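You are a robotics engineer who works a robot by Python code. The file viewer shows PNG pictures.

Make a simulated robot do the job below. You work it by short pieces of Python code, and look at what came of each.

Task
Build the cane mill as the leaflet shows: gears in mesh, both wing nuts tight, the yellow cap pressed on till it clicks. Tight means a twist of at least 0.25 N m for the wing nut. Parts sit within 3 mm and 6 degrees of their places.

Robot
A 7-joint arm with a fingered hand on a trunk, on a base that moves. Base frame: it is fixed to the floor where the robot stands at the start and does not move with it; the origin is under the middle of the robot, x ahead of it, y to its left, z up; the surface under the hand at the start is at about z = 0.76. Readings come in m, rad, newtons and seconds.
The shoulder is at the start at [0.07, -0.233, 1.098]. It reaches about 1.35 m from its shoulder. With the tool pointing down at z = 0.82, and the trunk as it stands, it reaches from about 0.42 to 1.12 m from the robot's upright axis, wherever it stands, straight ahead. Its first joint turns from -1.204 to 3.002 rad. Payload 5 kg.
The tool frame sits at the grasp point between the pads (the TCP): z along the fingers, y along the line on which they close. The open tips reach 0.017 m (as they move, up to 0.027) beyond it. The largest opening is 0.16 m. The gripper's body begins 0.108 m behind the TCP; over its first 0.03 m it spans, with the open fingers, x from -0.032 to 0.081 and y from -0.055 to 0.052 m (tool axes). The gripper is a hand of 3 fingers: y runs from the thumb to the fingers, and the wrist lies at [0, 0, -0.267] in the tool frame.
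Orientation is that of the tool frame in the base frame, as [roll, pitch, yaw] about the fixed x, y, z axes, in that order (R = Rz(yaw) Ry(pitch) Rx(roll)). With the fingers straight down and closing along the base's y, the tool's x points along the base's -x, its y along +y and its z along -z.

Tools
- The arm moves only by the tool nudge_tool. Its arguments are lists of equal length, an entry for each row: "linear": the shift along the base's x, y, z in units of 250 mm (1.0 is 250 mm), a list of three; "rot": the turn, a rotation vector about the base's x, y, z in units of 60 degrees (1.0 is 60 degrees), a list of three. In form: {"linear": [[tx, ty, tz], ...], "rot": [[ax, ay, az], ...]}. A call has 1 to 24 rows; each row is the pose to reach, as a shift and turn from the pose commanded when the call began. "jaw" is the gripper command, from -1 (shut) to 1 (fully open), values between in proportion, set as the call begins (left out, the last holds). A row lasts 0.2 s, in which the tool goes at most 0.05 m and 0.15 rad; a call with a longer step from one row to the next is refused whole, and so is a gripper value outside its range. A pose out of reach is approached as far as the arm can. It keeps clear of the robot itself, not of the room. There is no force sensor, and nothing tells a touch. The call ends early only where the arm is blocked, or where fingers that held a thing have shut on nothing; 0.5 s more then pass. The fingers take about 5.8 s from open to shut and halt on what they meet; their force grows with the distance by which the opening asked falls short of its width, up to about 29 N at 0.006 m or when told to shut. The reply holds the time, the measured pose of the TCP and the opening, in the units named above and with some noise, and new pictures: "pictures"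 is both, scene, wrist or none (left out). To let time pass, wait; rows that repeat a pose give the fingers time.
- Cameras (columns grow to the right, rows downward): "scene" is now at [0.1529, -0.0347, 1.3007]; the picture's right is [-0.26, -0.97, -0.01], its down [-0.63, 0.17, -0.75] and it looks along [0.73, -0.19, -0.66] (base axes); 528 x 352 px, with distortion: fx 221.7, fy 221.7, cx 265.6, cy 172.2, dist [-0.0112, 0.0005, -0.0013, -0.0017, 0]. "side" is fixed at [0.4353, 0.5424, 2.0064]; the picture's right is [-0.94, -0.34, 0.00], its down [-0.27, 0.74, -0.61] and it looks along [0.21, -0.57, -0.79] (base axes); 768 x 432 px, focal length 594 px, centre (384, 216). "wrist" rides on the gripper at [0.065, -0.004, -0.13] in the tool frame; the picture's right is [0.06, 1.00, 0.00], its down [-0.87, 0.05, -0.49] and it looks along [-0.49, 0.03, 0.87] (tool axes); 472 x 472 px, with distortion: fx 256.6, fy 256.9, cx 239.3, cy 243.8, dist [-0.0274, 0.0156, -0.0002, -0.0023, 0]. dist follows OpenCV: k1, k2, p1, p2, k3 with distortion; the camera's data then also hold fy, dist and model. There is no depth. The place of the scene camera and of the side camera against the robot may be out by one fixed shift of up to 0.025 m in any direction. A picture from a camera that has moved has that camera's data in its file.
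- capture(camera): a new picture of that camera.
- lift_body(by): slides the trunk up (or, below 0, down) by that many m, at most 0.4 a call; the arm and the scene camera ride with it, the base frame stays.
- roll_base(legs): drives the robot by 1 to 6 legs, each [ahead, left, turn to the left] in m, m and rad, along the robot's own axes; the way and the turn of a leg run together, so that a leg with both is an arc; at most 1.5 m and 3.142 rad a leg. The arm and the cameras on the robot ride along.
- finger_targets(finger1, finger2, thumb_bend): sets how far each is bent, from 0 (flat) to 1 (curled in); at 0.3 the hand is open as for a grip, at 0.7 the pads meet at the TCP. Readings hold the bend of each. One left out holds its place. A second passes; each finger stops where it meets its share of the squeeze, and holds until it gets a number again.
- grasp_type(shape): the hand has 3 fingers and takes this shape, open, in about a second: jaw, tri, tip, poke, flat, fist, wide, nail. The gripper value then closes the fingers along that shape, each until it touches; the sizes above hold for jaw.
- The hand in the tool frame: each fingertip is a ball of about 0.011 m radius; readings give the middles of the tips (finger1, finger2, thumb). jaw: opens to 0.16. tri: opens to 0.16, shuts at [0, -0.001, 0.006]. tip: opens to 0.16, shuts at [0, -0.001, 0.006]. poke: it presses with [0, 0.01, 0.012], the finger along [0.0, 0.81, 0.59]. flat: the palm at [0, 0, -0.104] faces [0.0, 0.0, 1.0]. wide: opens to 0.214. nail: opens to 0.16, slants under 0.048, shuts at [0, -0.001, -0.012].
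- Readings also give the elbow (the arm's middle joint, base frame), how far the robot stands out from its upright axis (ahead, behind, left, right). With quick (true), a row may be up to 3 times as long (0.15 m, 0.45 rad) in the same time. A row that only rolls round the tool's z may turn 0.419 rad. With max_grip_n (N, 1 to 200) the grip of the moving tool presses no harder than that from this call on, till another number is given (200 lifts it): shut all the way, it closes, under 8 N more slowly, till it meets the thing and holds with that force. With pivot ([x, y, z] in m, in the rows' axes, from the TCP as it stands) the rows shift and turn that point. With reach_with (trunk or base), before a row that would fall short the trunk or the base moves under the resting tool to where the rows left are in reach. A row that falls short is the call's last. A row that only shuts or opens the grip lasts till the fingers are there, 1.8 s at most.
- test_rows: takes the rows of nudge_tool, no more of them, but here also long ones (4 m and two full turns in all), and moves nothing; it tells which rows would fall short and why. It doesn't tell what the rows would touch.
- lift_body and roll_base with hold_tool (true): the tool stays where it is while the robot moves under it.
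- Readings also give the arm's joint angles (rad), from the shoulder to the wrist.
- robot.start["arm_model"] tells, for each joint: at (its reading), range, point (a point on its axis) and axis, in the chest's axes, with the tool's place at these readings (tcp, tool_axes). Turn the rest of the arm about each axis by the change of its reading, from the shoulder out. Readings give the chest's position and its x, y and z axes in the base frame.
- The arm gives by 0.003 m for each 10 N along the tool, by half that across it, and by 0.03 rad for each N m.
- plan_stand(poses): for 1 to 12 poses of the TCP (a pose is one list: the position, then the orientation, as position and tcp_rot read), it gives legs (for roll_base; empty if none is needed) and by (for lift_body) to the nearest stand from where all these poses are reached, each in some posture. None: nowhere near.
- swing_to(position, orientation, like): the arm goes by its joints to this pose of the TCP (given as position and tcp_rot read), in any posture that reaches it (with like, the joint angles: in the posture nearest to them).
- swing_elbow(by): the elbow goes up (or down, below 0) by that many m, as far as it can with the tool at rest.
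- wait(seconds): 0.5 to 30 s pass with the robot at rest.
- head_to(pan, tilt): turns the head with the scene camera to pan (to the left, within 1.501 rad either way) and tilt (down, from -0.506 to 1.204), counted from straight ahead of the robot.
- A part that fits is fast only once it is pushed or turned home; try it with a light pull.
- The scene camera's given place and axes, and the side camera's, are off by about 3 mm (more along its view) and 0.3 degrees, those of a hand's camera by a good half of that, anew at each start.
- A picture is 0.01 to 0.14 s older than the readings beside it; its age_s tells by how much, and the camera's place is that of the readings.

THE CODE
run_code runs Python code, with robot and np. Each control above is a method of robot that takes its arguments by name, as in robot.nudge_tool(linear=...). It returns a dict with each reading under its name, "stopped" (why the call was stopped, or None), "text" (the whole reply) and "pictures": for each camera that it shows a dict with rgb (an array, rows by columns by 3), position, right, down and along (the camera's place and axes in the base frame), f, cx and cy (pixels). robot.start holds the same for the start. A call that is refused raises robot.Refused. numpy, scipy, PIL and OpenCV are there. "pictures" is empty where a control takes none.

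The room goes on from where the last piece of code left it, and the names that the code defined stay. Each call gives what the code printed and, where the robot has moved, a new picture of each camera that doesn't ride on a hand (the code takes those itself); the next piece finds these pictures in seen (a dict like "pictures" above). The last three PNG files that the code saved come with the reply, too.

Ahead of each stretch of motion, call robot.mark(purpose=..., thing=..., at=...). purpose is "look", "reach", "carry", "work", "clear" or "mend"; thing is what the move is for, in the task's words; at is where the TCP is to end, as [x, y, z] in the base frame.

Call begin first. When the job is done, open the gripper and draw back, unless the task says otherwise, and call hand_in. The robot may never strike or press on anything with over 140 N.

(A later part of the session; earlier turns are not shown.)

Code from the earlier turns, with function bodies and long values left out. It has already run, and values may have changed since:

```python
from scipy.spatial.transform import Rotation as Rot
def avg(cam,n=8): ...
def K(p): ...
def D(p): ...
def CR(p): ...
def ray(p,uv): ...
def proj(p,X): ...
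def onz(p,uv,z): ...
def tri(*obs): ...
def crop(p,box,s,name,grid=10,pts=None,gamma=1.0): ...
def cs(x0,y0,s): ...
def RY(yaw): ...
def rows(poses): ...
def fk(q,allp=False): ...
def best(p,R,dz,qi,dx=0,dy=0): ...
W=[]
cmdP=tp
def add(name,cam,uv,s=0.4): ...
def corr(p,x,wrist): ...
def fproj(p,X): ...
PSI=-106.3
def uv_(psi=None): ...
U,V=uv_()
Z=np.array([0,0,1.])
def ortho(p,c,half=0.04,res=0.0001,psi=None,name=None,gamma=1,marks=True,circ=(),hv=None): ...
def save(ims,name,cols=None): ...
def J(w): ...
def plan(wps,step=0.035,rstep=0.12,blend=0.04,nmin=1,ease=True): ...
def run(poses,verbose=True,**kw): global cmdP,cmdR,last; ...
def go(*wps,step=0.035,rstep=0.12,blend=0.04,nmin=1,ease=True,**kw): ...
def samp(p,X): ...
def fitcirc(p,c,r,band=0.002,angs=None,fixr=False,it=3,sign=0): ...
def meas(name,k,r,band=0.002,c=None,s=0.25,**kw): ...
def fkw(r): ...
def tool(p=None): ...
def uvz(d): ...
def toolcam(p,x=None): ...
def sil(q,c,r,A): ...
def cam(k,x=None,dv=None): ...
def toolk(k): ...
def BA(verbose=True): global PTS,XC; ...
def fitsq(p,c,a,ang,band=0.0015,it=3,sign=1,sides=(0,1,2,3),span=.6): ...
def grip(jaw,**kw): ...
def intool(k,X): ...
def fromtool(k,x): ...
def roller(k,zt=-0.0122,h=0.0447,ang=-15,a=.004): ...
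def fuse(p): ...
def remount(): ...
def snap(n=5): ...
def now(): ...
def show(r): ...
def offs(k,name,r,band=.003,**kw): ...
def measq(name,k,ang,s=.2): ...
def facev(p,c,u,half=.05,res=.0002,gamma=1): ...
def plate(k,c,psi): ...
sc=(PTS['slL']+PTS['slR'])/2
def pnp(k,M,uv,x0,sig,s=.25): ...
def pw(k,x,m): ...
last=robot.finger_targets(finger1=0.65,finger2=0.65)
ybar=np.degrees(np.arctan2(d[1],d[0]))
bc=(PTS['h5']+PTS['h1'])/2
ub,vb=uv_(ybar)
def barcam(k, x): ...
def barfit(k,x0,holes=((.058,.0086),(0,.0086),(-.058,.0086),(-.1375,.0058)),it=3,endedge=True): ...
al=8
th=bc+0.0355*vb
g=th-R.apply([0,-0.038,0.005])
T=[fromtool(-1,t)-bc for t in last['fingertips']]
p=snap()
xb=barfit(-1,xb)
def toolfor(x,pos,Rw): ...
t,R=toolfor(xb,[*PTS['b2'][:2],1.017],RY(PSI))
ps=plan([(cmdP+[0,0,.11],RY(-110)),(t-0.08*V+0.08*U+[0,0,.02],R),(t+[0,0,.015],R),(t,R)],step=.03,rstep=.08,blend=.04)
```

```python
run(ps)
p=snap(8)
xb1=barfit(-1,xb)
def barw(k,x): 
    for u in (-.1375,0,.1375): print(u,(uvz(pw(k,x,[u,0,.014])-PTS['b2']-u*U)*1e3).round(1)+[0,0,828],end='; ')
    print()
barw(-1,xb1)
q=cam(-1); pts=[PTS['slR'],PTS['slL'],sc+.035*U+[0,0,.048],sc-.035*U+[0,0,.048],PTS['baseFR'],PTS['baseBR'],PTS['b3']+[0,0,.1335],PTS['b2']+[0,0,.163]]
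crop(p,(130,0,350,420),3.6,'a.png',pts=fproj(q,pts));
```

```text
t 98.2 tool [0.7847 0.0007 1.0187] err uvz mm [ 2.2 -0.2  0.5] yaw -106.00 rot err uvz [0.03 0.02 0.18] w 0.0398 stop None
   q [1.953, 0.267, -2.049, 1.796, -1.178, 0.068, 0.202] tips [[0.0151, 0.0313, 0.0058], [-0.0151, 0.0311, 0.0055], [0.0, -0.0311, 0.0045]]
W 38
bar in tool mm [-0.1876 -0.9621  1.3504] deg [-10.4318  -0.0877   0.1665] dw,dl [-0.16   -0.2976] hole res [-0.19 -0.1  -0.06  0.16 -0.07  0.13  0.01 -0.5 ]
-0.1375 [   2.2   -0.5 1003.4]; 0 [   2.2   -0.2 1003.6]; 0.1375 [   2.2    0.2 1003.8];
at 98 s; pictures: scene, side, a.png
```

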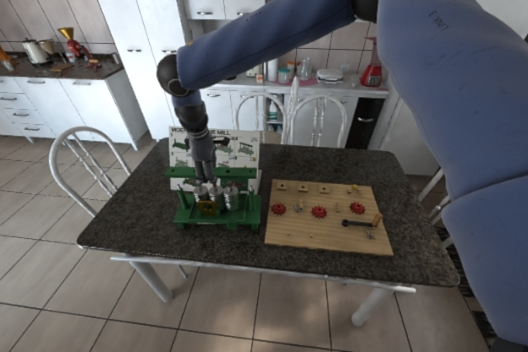

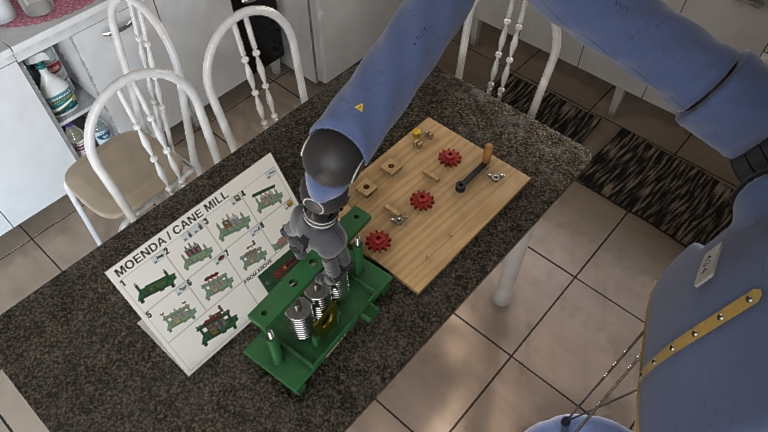

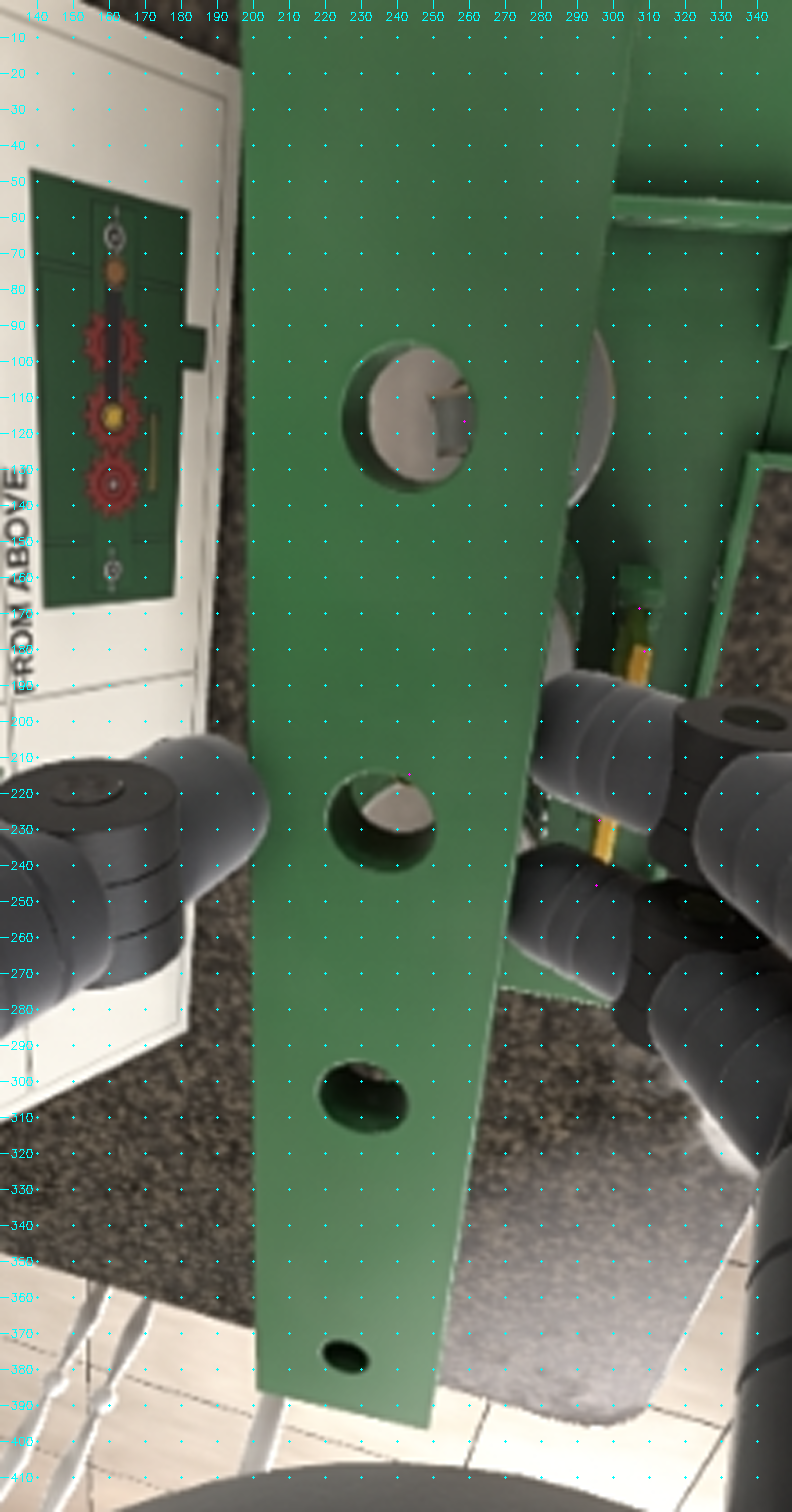

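```python
def rollcheck(k,x):
    q=barcam(k,x); c1,r1,e,n=fitcirc(q,.058*U,.0086,.0015,sign=0,angs=range(0,360,5))
    c,r,e,n=fitcirc(q,.058*U-.014*Z,.0085,.0015,angs=range(30,150,4),fixr=True); print('top',uvz(c1)*1e3,r1,'low',uvz(c)*1e3,e)
rollcheck(-1,xb1)
xb=xb1.copy(); xb[3]=np.radians(-10.8)
t,R=toolfor(xb,[*PTS['b2'][:2],0.984+.014],RY(PSI))
go((t+[0,0,.012],R),(t,R),step=.007,blend=.003)
p=snap(8); xb1=barfit(-1,xb); barw(-1,xb1)
q=cam(-1)
save([crop(p,(210,80,320,250),7,None,pts=fproj(q,pts),gamma=.7),ortho(q,PTS['b2']+[0,0,.163],.015,.00005,circ=[.004]),ortho(q,PTS['b3']+[0,0,.1335],.015,.00005)][:2],'a.png')
ortho(q,PTS['b3']+[0,0,.1335],.015,.00005,name='b.png');
```

```text
top [57.975   0.2362  0.    ] 0.008591068674815079 low [ 57.948   -0.2069 -14.    ] 0.056942234062049187
t 99.6 tool [0.7865 0.0022 0.9997] err uvz mm [0.3 0.7 0.5] yaw -106.05 rot err uvz [-0.03 -0.06  0.09] w 0.0398 stop None
   q [1.925, 0.267, -2.054, 1.778, -1.166, 0.068, 0.188] tips [[0.0151, 0.0313, 0.0058], [-0.0149, 0.0304, 0.0057], [0.0, -0.0311, 0.0045]]
W 39
bar in tool mm [-0.3517 -1.0268  1.6678] deg [-10.6417  -0.1909   0.1857] dw,dl [-0.1353 -0.031 ] hole res [ 0.13 -0.07 -0.08  0.14 -0.19  0.1  -0.23 -0.51]
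-0.1375 [  0.1   0.6 984.4]; 0 [  0.1   0.8 984.3]; 0.1375 [  0.1   1.  984.1];
at 100 s; pictures: scene, side, a.png, b.png
```

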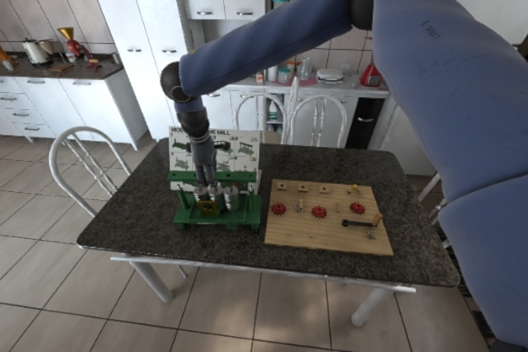

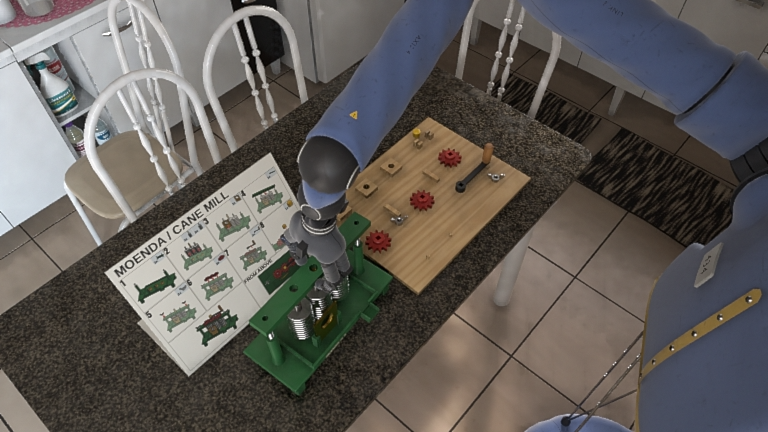

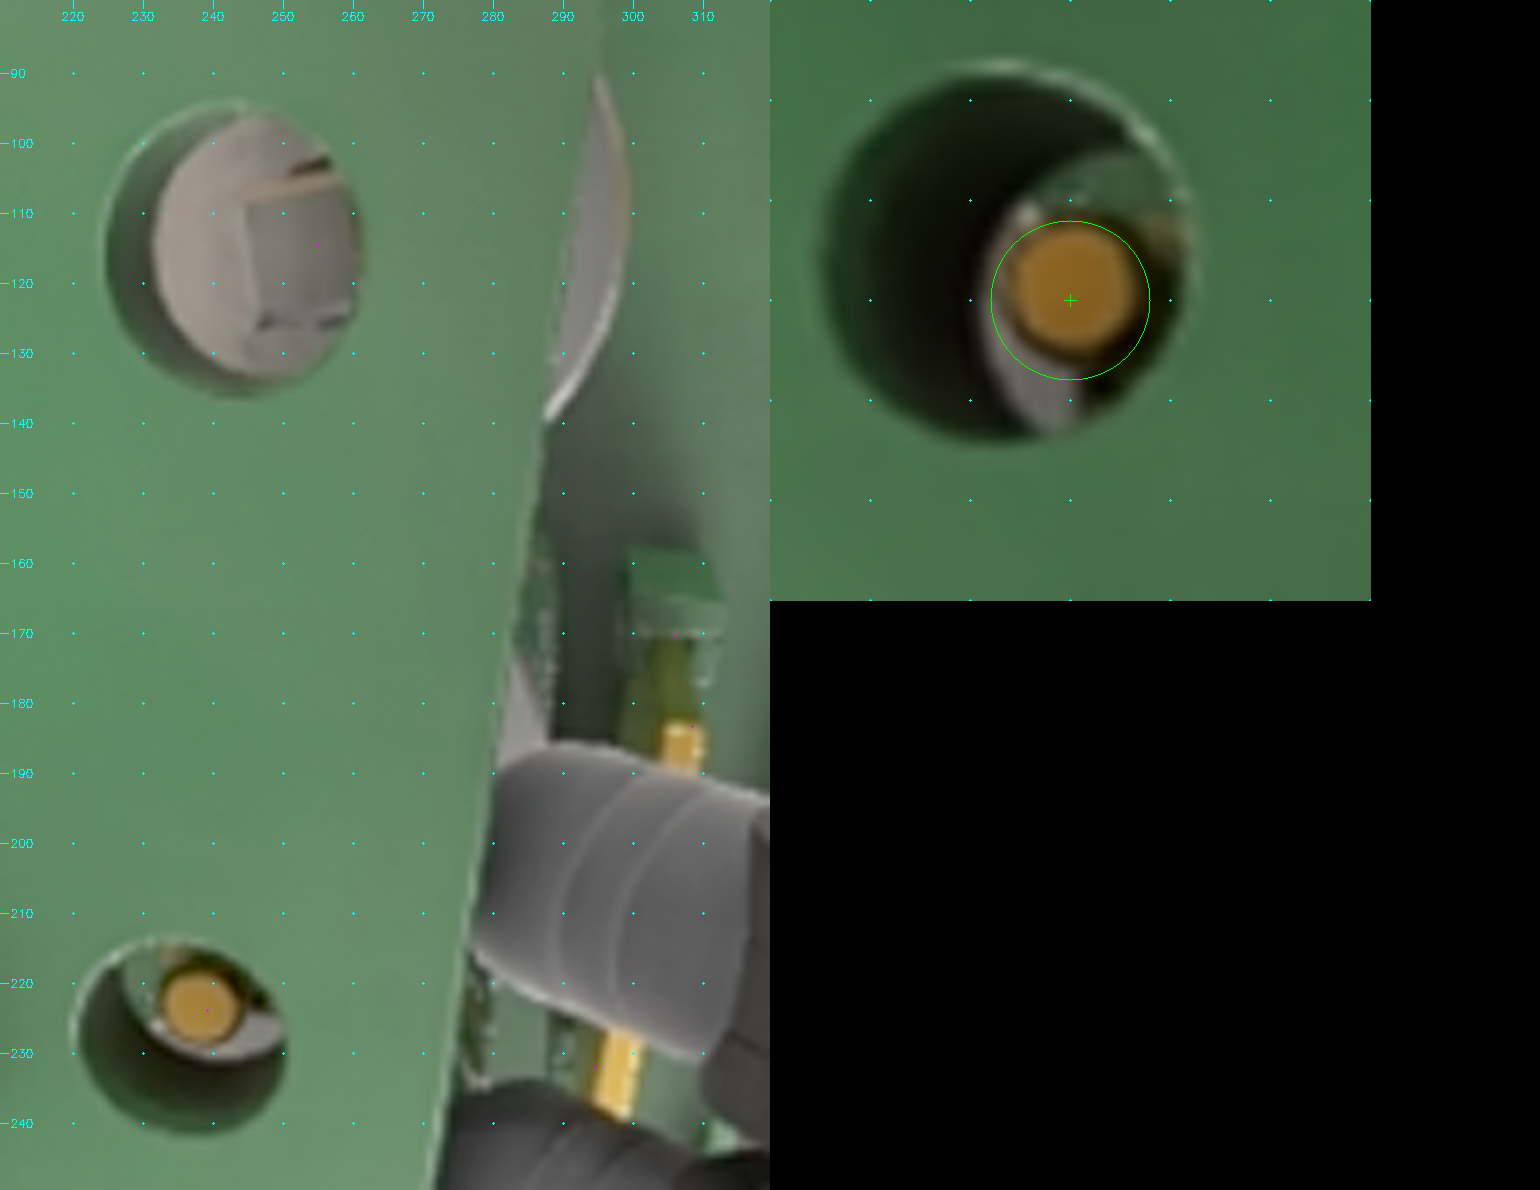

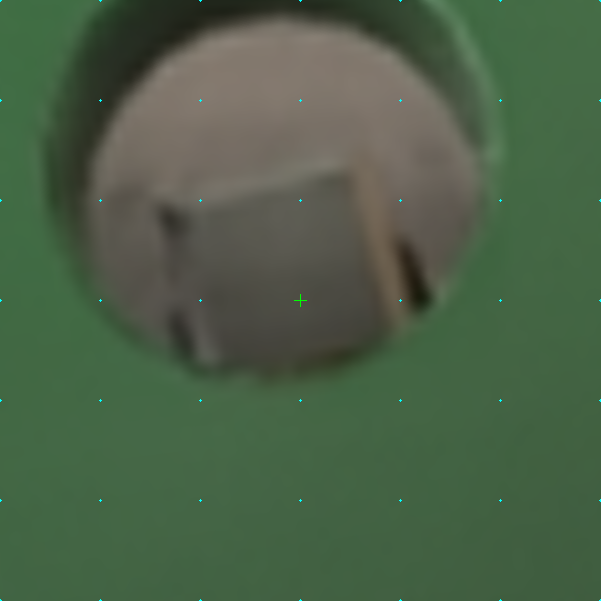

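```python
xb=xb1.copy(); xb[3]=np.radians(-11.2)
t,R=toolfor(xb,np.array([*PTS['b2'][:2],0.950+.014])+0.0002*V,RY(PSI))
go((t,R),step=.006)
p=snap(8); xb1=barfit(-1,xb,holes=((.058,.0086),(-.058,.0086),(-.1375,.0058)),it=2); barw(-1,xb)
q=cam(-1)
save([crop(W[k],(190,80,320,410),4,None,pts=fproj(cam(k),pts),gamma=.7) for k in (-2,-1)],'a.png')
save([ortho(q,PTS['b3']+[0,0,.1335],.015,.00005),ortho(q,PTS['b2']+[0,0,.163],.015,.00005),ortho(q,PTS['b1']+[0,0,.1335],.015,.00005)],'b.png')
```

```text
t 101.5 tool [0.7852 0.0027 0.9647] err uvz mm [ 0.  -0.8 -0.7] yaw -106.07 rot err uvz [0.   0.14 0.06] w 0.04 stop None
   q [1.892, 0.255, -2.08, 1.773, -1.138, 0.024, 0.195] tips [[0.0151, 0.0313, 0.0058], [-0.0149, 0.0304, 0.0057], [0.0, -0.0311, 0.0045]]
W 40
bar in tool mm [-0.1792 -1.1683  0.1687] deg [-11.86     0.1983   0.2359] dw,dl [-0.3271 -0.5189] hole res [ 0.4  -0.03 -0.29  1.01 -0.32 -0.19]
-0.1375 [  0.   -0.8 949.6]; 0 [  0.   -0.6 949.3]; 0.1375 [  0.   -0.5 949. ];
at 102 s; pictures: scene, side, a.png, b.png
```

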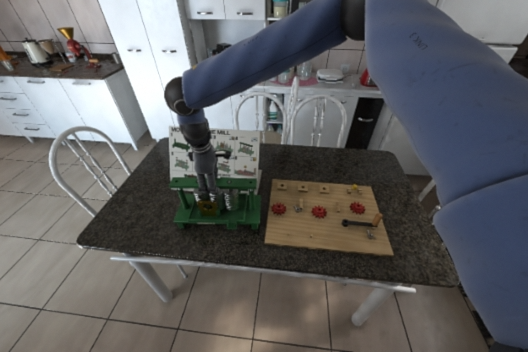

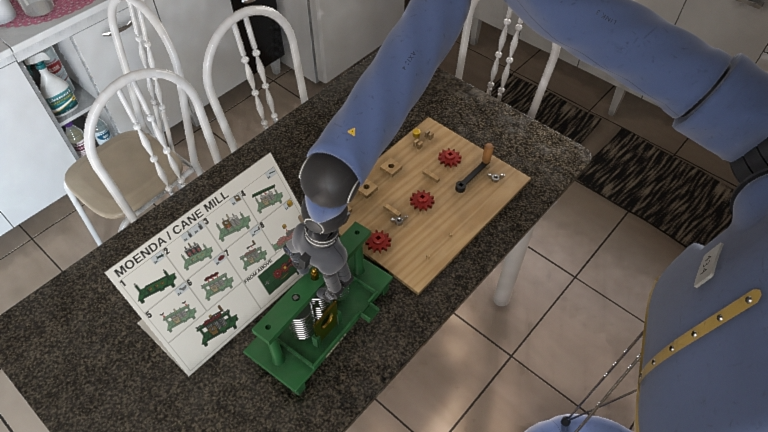

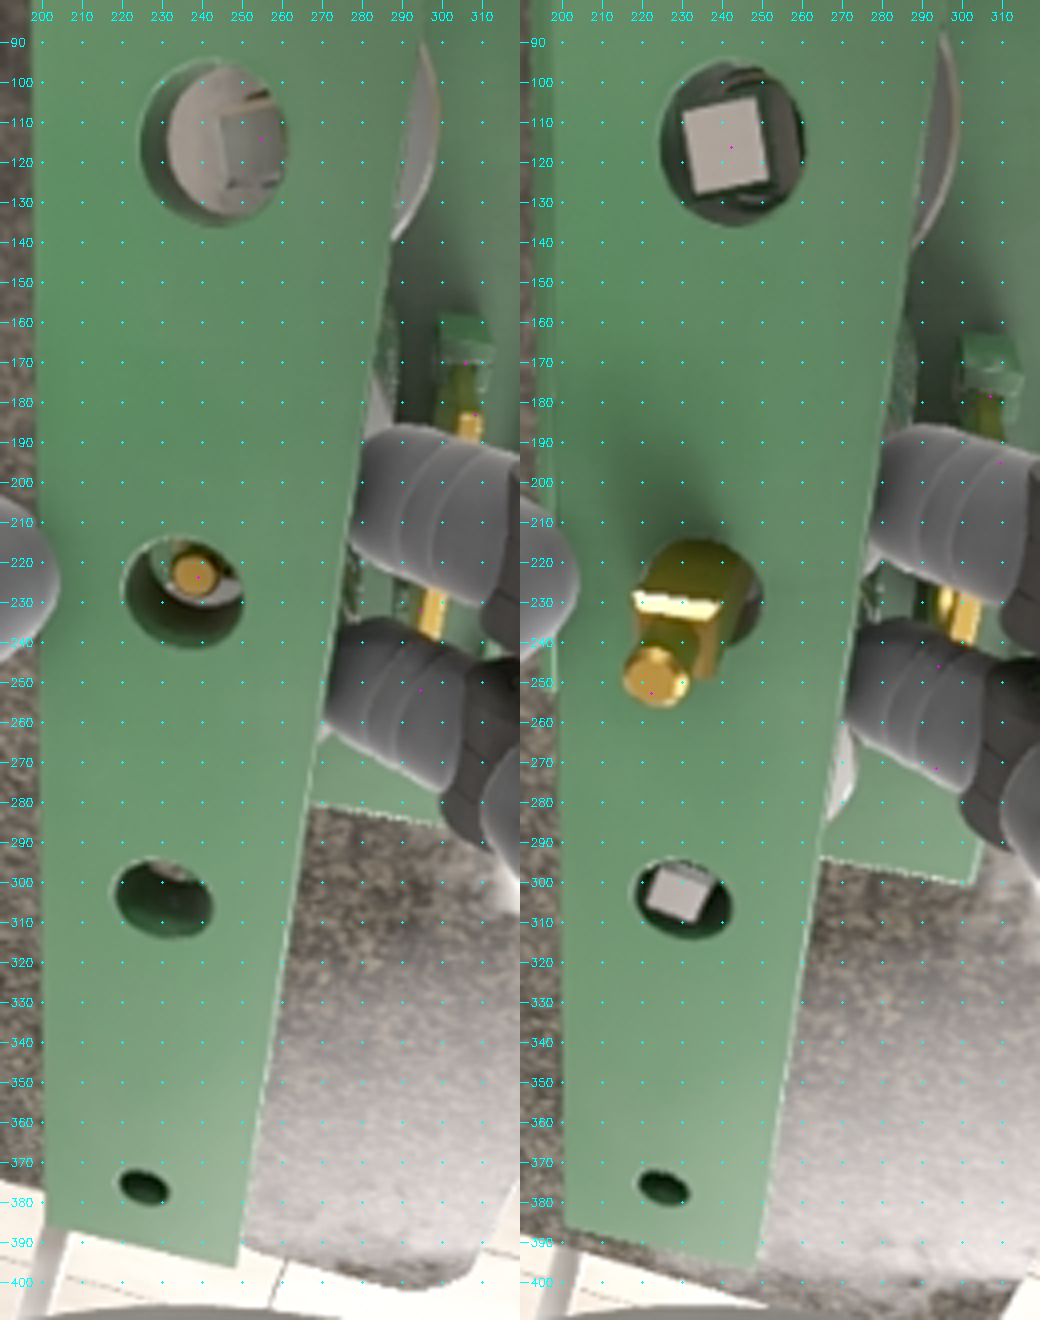

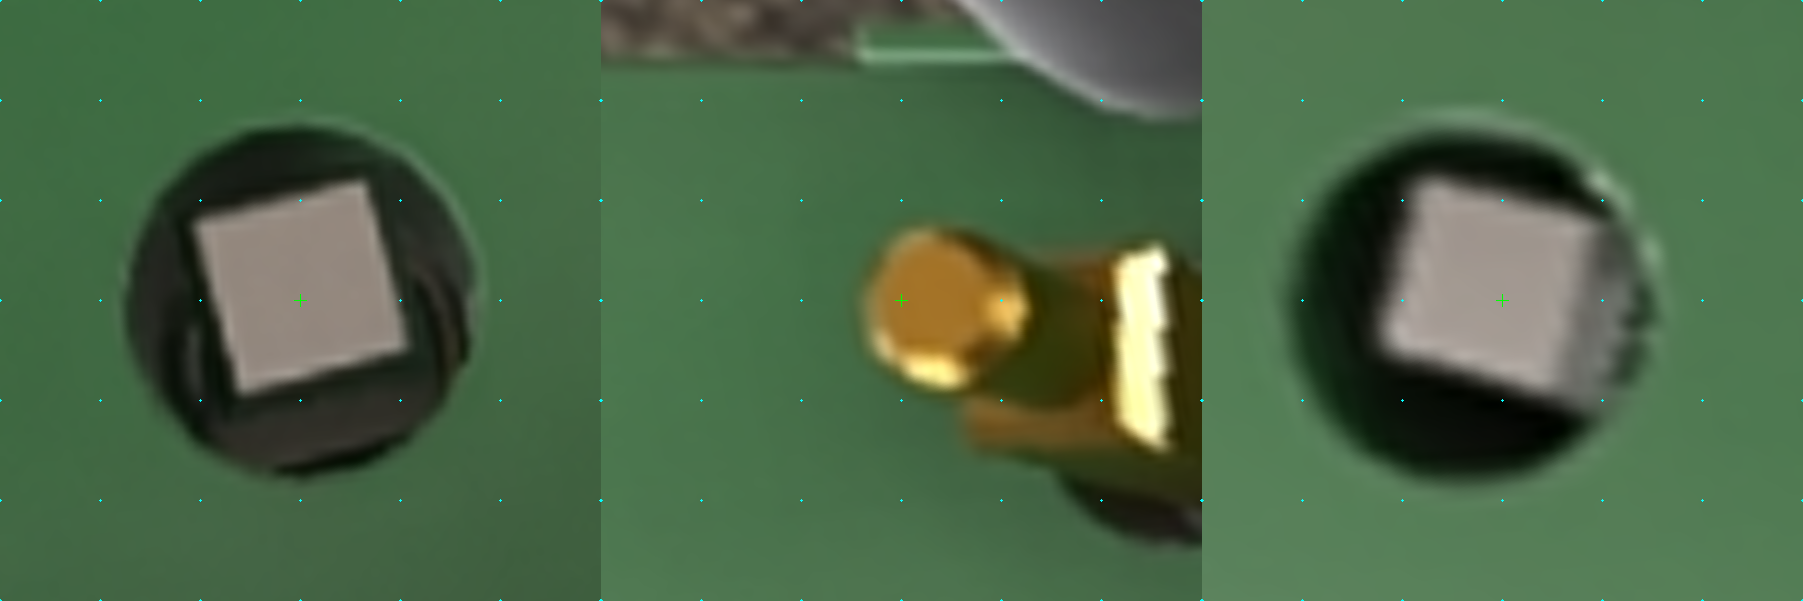

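```python
t,R=toolfor(xb,np.array([*PTS['b2'][:2],0.939+.014])+0.0005*V,RY(PSI-.1))
go((t+[0,0,.009],R),(t,R),step=.004,blend=.001)
p=snap(8); barw(-1,xb)
save([crop(W[k],(190,80,320,410),4,None,pts=fproj(cam(k),pts+[PTS['sL']]),gamma=.7) for k in (-2,-1)],'a.png')
S=avg('side',6); crop(S,(240,210,390,360),7,'b.png',gamma=.7);
```

```text
t 102.8 tool [0.7862 0.0021 0.9551] err uvz mm [0.3 0.  0.6] yaw -106.11 rot err uvz [-0.09  0.08  0.12] w 0.04 stop None
   q [1.878, 0.253, -2.086, 1.766, -1.133, 0.014, 0.192] tips [[0.0151, 0.0313, 0.0058], [-0.0149, 0.0304, 0.0057], [0.0, -0.0311, 0.0045]]
W 41
-0.1375 [  0.2   0.5 939.8]; 0 [  0.2   0.5 939.6]; 0.1375 [  0.2   0.6 939.5];
at 103 s; pictures: scene, side, a.png, b.png
```

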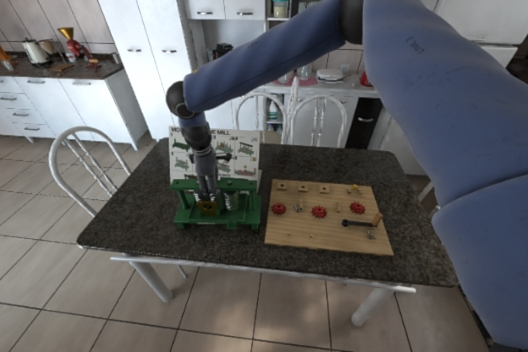

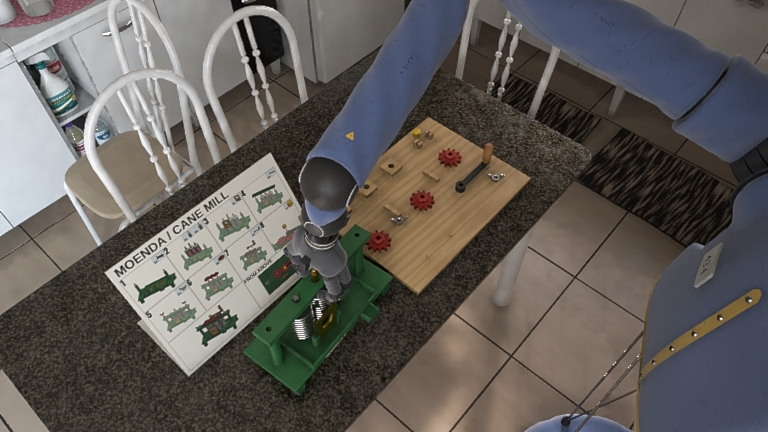

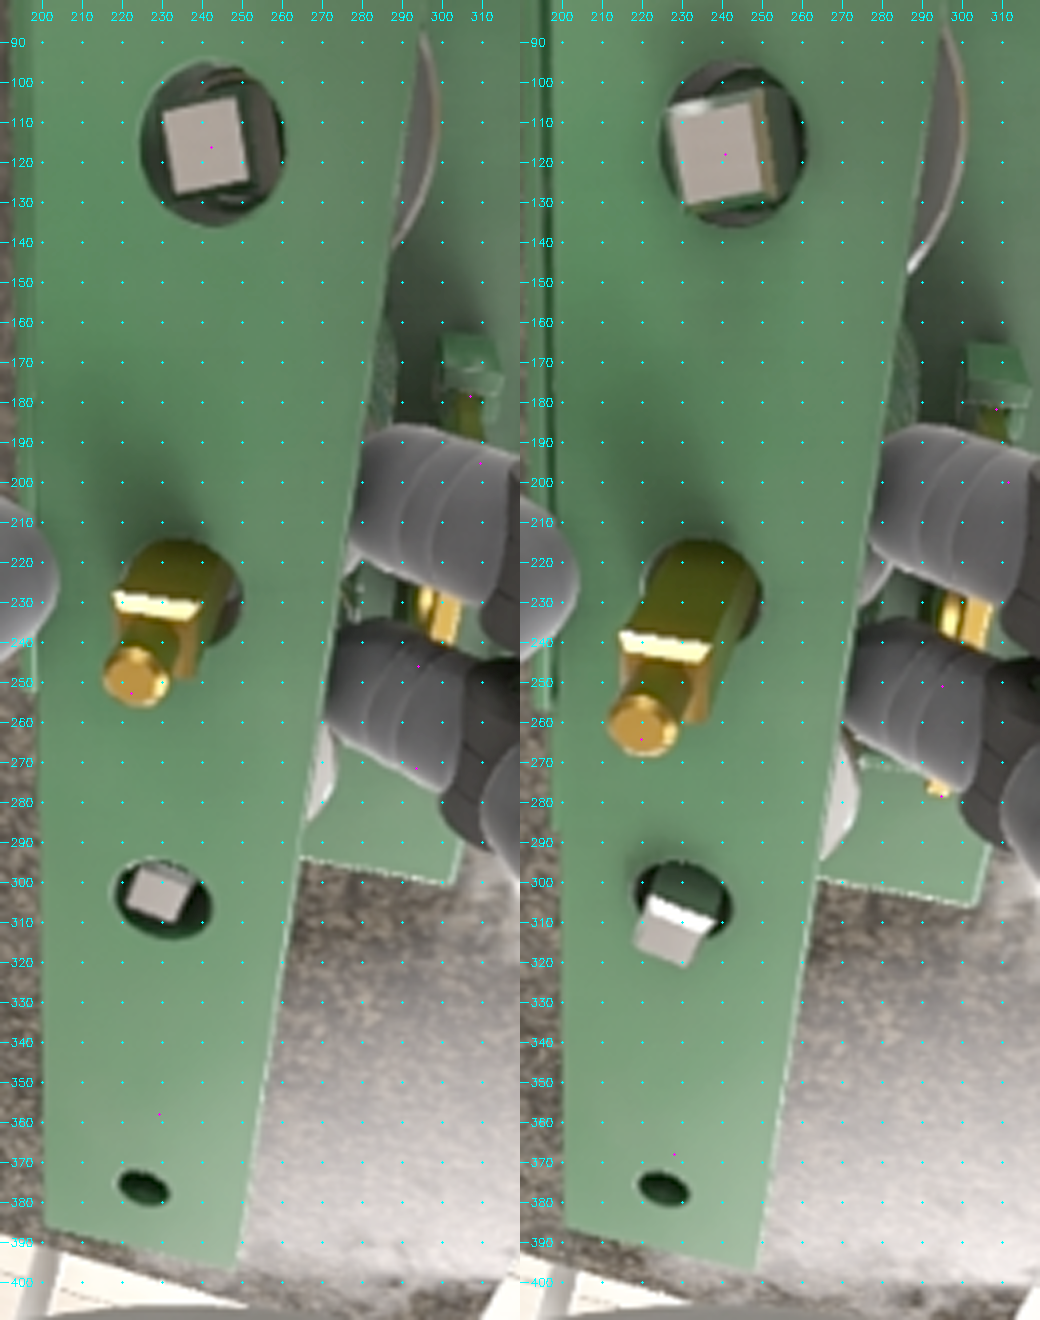

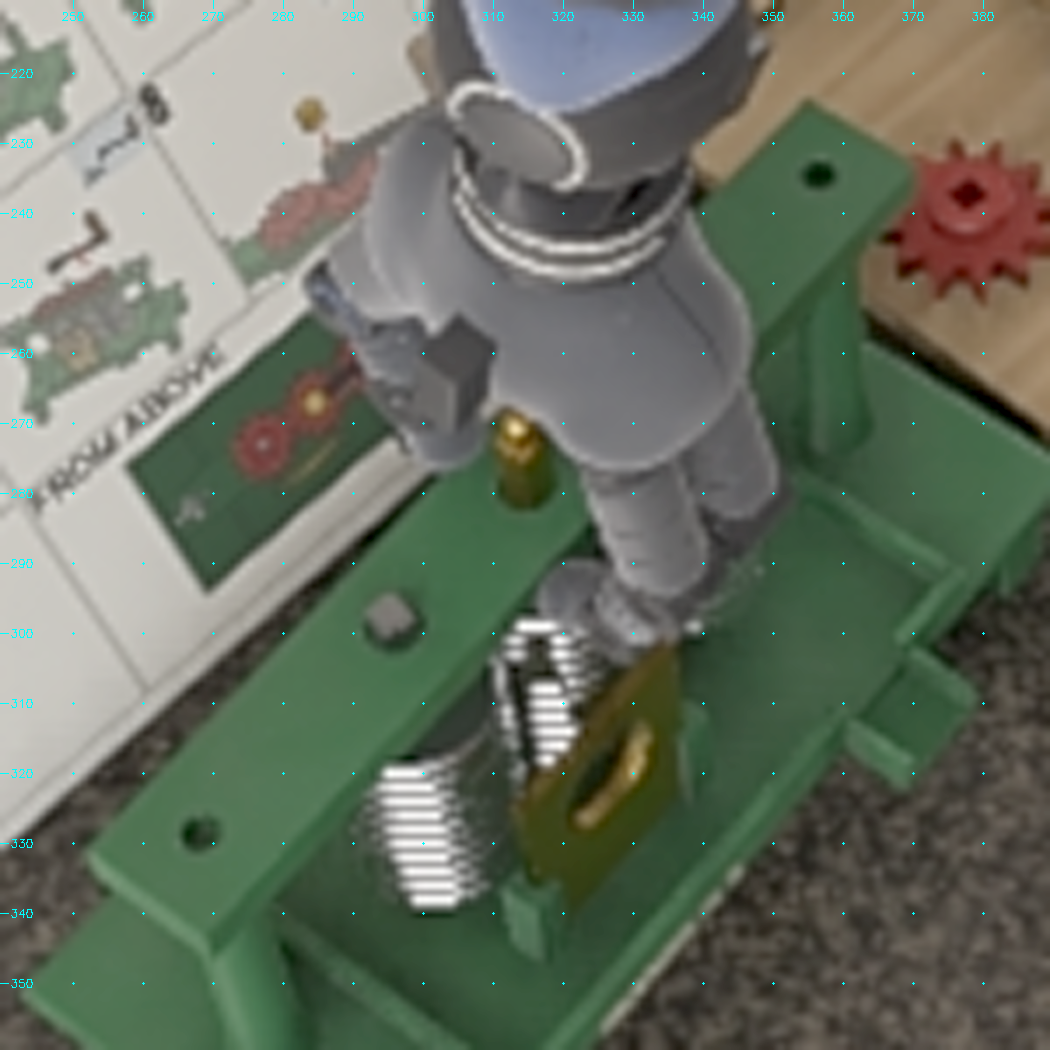

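```python
go((cmdP+[0,0,-.013],None),step=.005)
p=snap(8); barw(-1,xb)
save([crop(W[k],(190,80,320,410),4,None,pts=fproj(cam(k),pts+[PTS['sL']]),gamma=.7) for k in (-2,-1)],'a.png')
```

```text
t 104.2 tool [0.7862 0.0024 0.9416] err uvz mm [ 0.  -0.1  0.2] yaw -106.04 rot err uvz [-0.06  0.08  0.19] w 0.04 stop None
   q [1.859, 0.251, -2.091, 1.759, -1.124, -0.002, 0.188] tips [[0.0151, 0.0313, 0.0058], [-0.0149, 0.0304, 0.0057], [0.0, -0.0311, 0.0045]]
W 42
-0.1375 [  0.    0.2 926.4]; 0 [  0.    0.4 926.2]; 0.1375 [  0.    0.6 926. ];
at 104 s; pictures: scene, side, a.png
```

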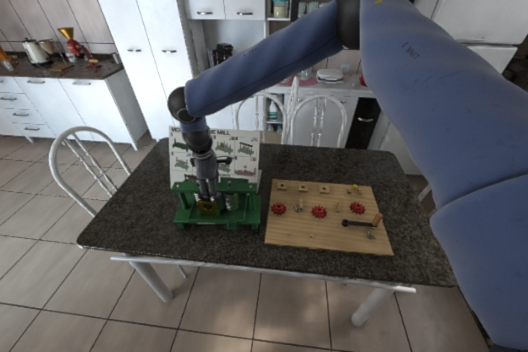

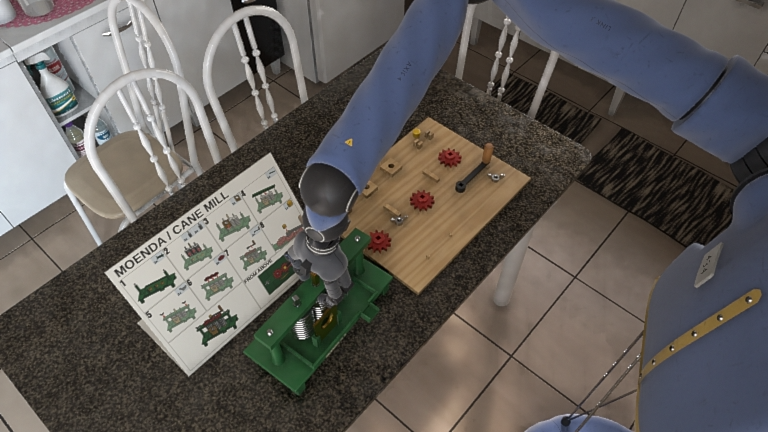

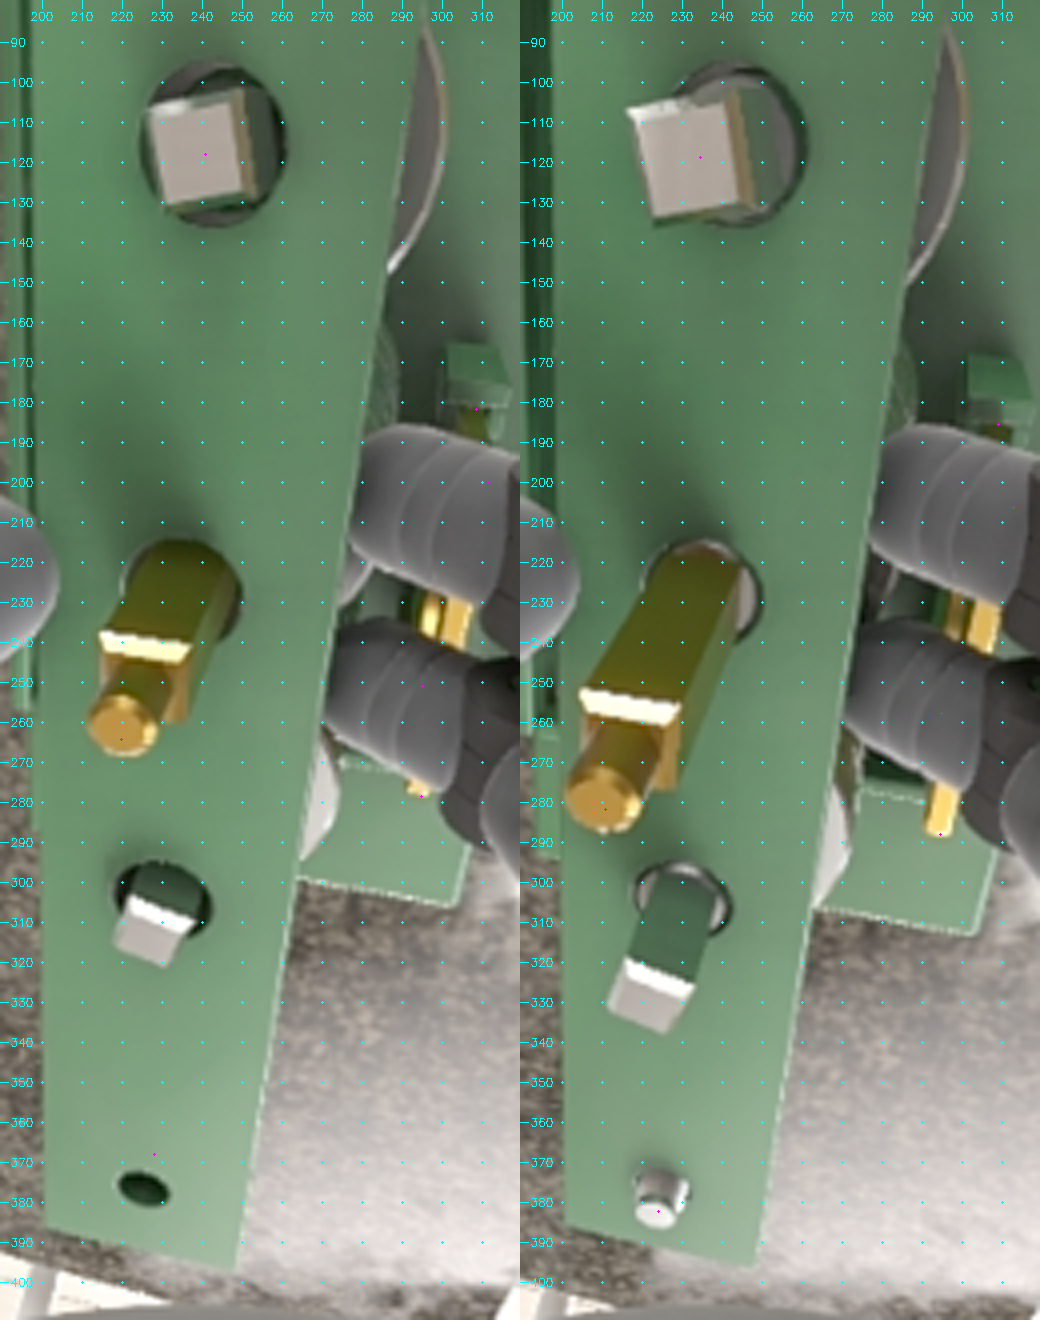

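```python
go((cmdP+[0,0,-.005],None),step=.004)
p=snap(8); barw(-1,xb)
save([crop(W[k],(190,80,320,410),4,None,pts=fproj(cam(k),pts+[PTS['sL']]),gamma=.7) for k in (-2,-1)],'a.png')
```

```text
t 105.0 tool [0.7846 0.0029 0.9376] err uvz mm [-0.1 -1.7  1.1] yaw -106.14 rot err uvz [-0.03  0.13  0.1 ] w 0.04 stop None
   q [1.854, 0.25, -2.093, 1.759, -1.122, -0.009, 0.188] tips [[0.0155, 0.0307, 0.006], [-0.0149, 0.0304, 0.0057], [0.0, -0.0311, 0.0045]]
W 43
-0.1375 [ -0.1  -1.2 922.5]; 0 [ -0.1  -1.2 922.2]; 0.1375 [ -0.1  -1.2 921.9];
at 105 s; pictures: scene, side, a.png
```

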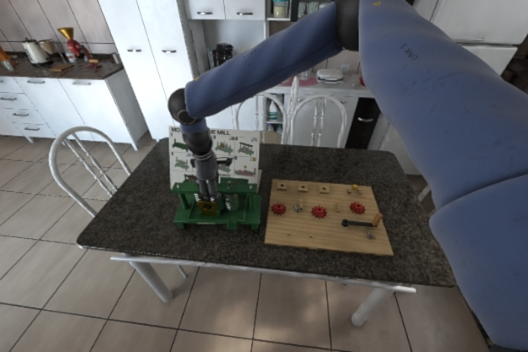

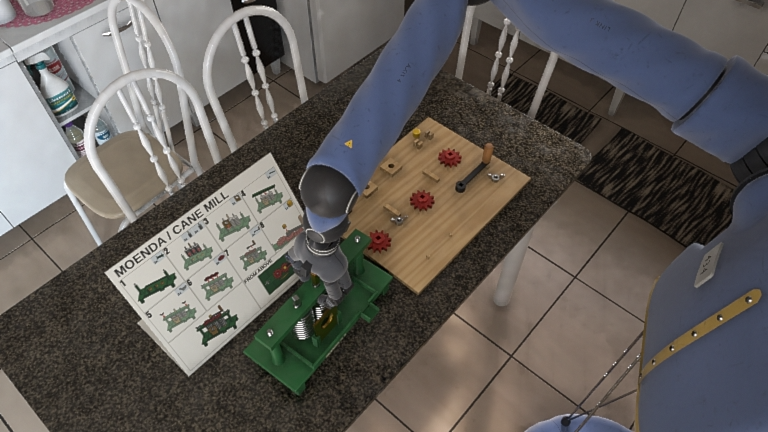

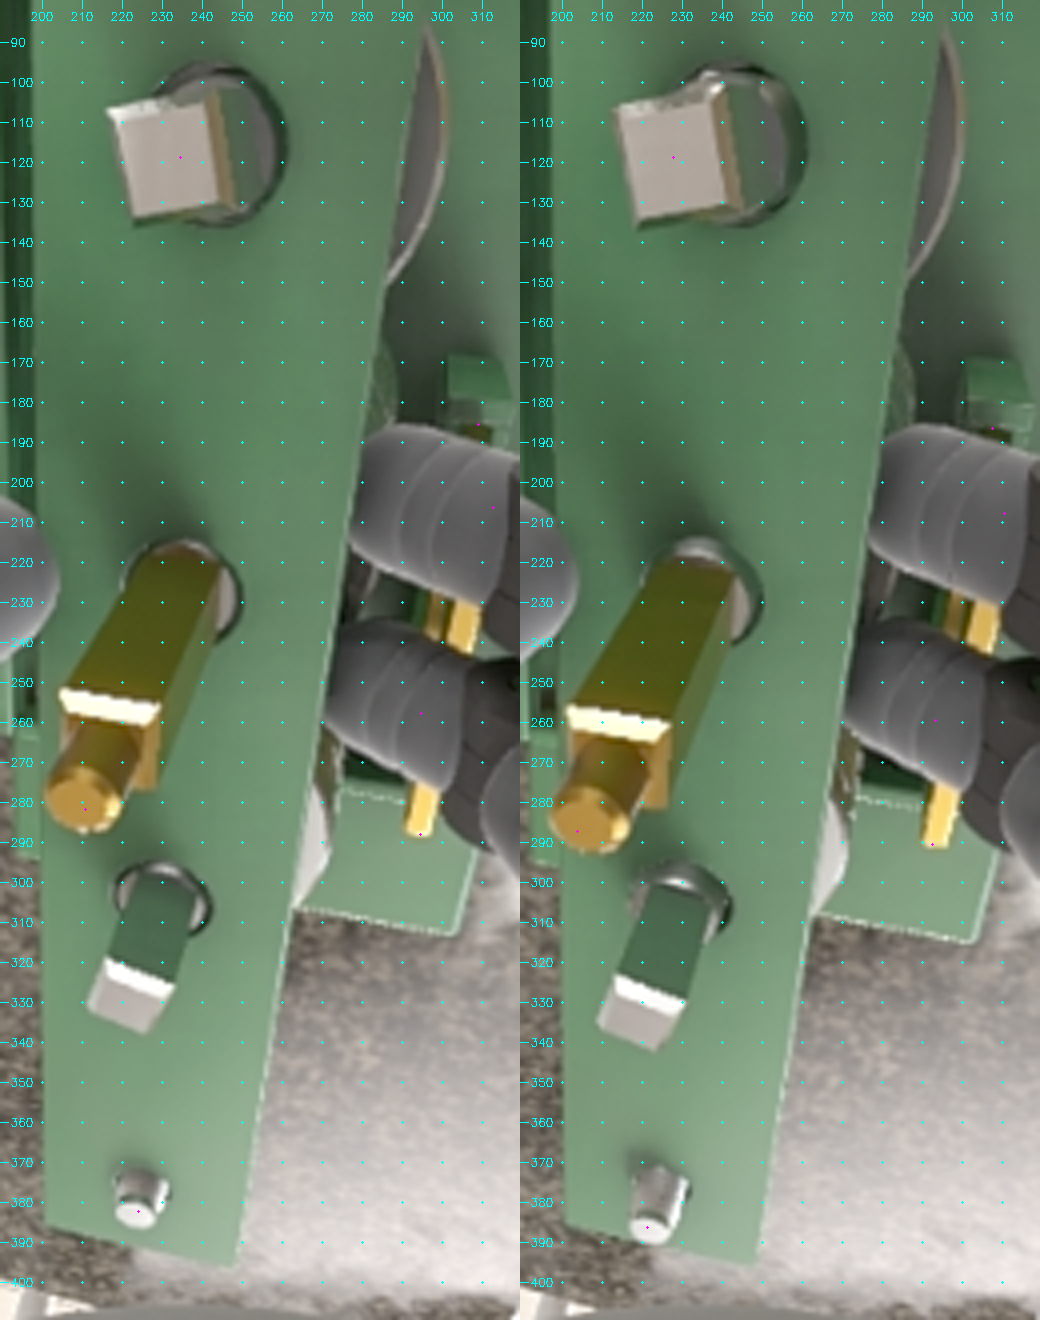

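```python
robot.mark(purpose='clear',thing='top bar',at=(cmdP+[0,0,.08]).tolist())
grip(J(0.06))
p=snap(8)
save([crop(W[k],(190,80,320,410),3,None,gamma=.7) for k in (-2,-1)],'a.png')
ims=[]
for k,n in [(22,'n1'),(2,'n1'),(3,'n1'),(23,'n1'),(0,'n2'),(1,'n2'),('S','n2'),(10,'n1'),(32,'n1')]:
    c=fproj(cam(k),PTS[n]+[0,0,.004])[0].astype(int); box=(c[0]-32,c[1]-32,c[0]+32,c[1]+32); print(k,[int(b) for b in box])
    if 0<c[0]<495: ims.append(crop(cam(k),box,8,None,gamma=.8))
save(ims,'b.png',3)
```

```text
t 106.2 tool [0.785  0.0022 0.9353] err uvz mm [ 0.5 -1.2 -1.1] yaw -106.12 rot err uvz [0.   0.1  0.11] w 0.0597 stop None
   q [1.852, 0.25, -2.093, 1.758, -1.122, -0.009, 0.188] tips [[0.0154, 0.0408, 0.0063], [-0.0152, 0.0399, 0.0053], [-0.0003, -0.0416, 0.0046]]
W 44
22 [222, -1, 286, 63]
2 [338, 72, 402, 136]
3 [405, 41, 469, 105]
23 [289, 330, 353, 394]
0 [366, 99, 430, 163]
1 [342, 38, 406, 102]
S [463, 143, 527, 207]
10 [357, 192, 421, 256]
32 [79, 210, 143, 274]
at 106 s; pictures: scene, side, a.png, b.png
```

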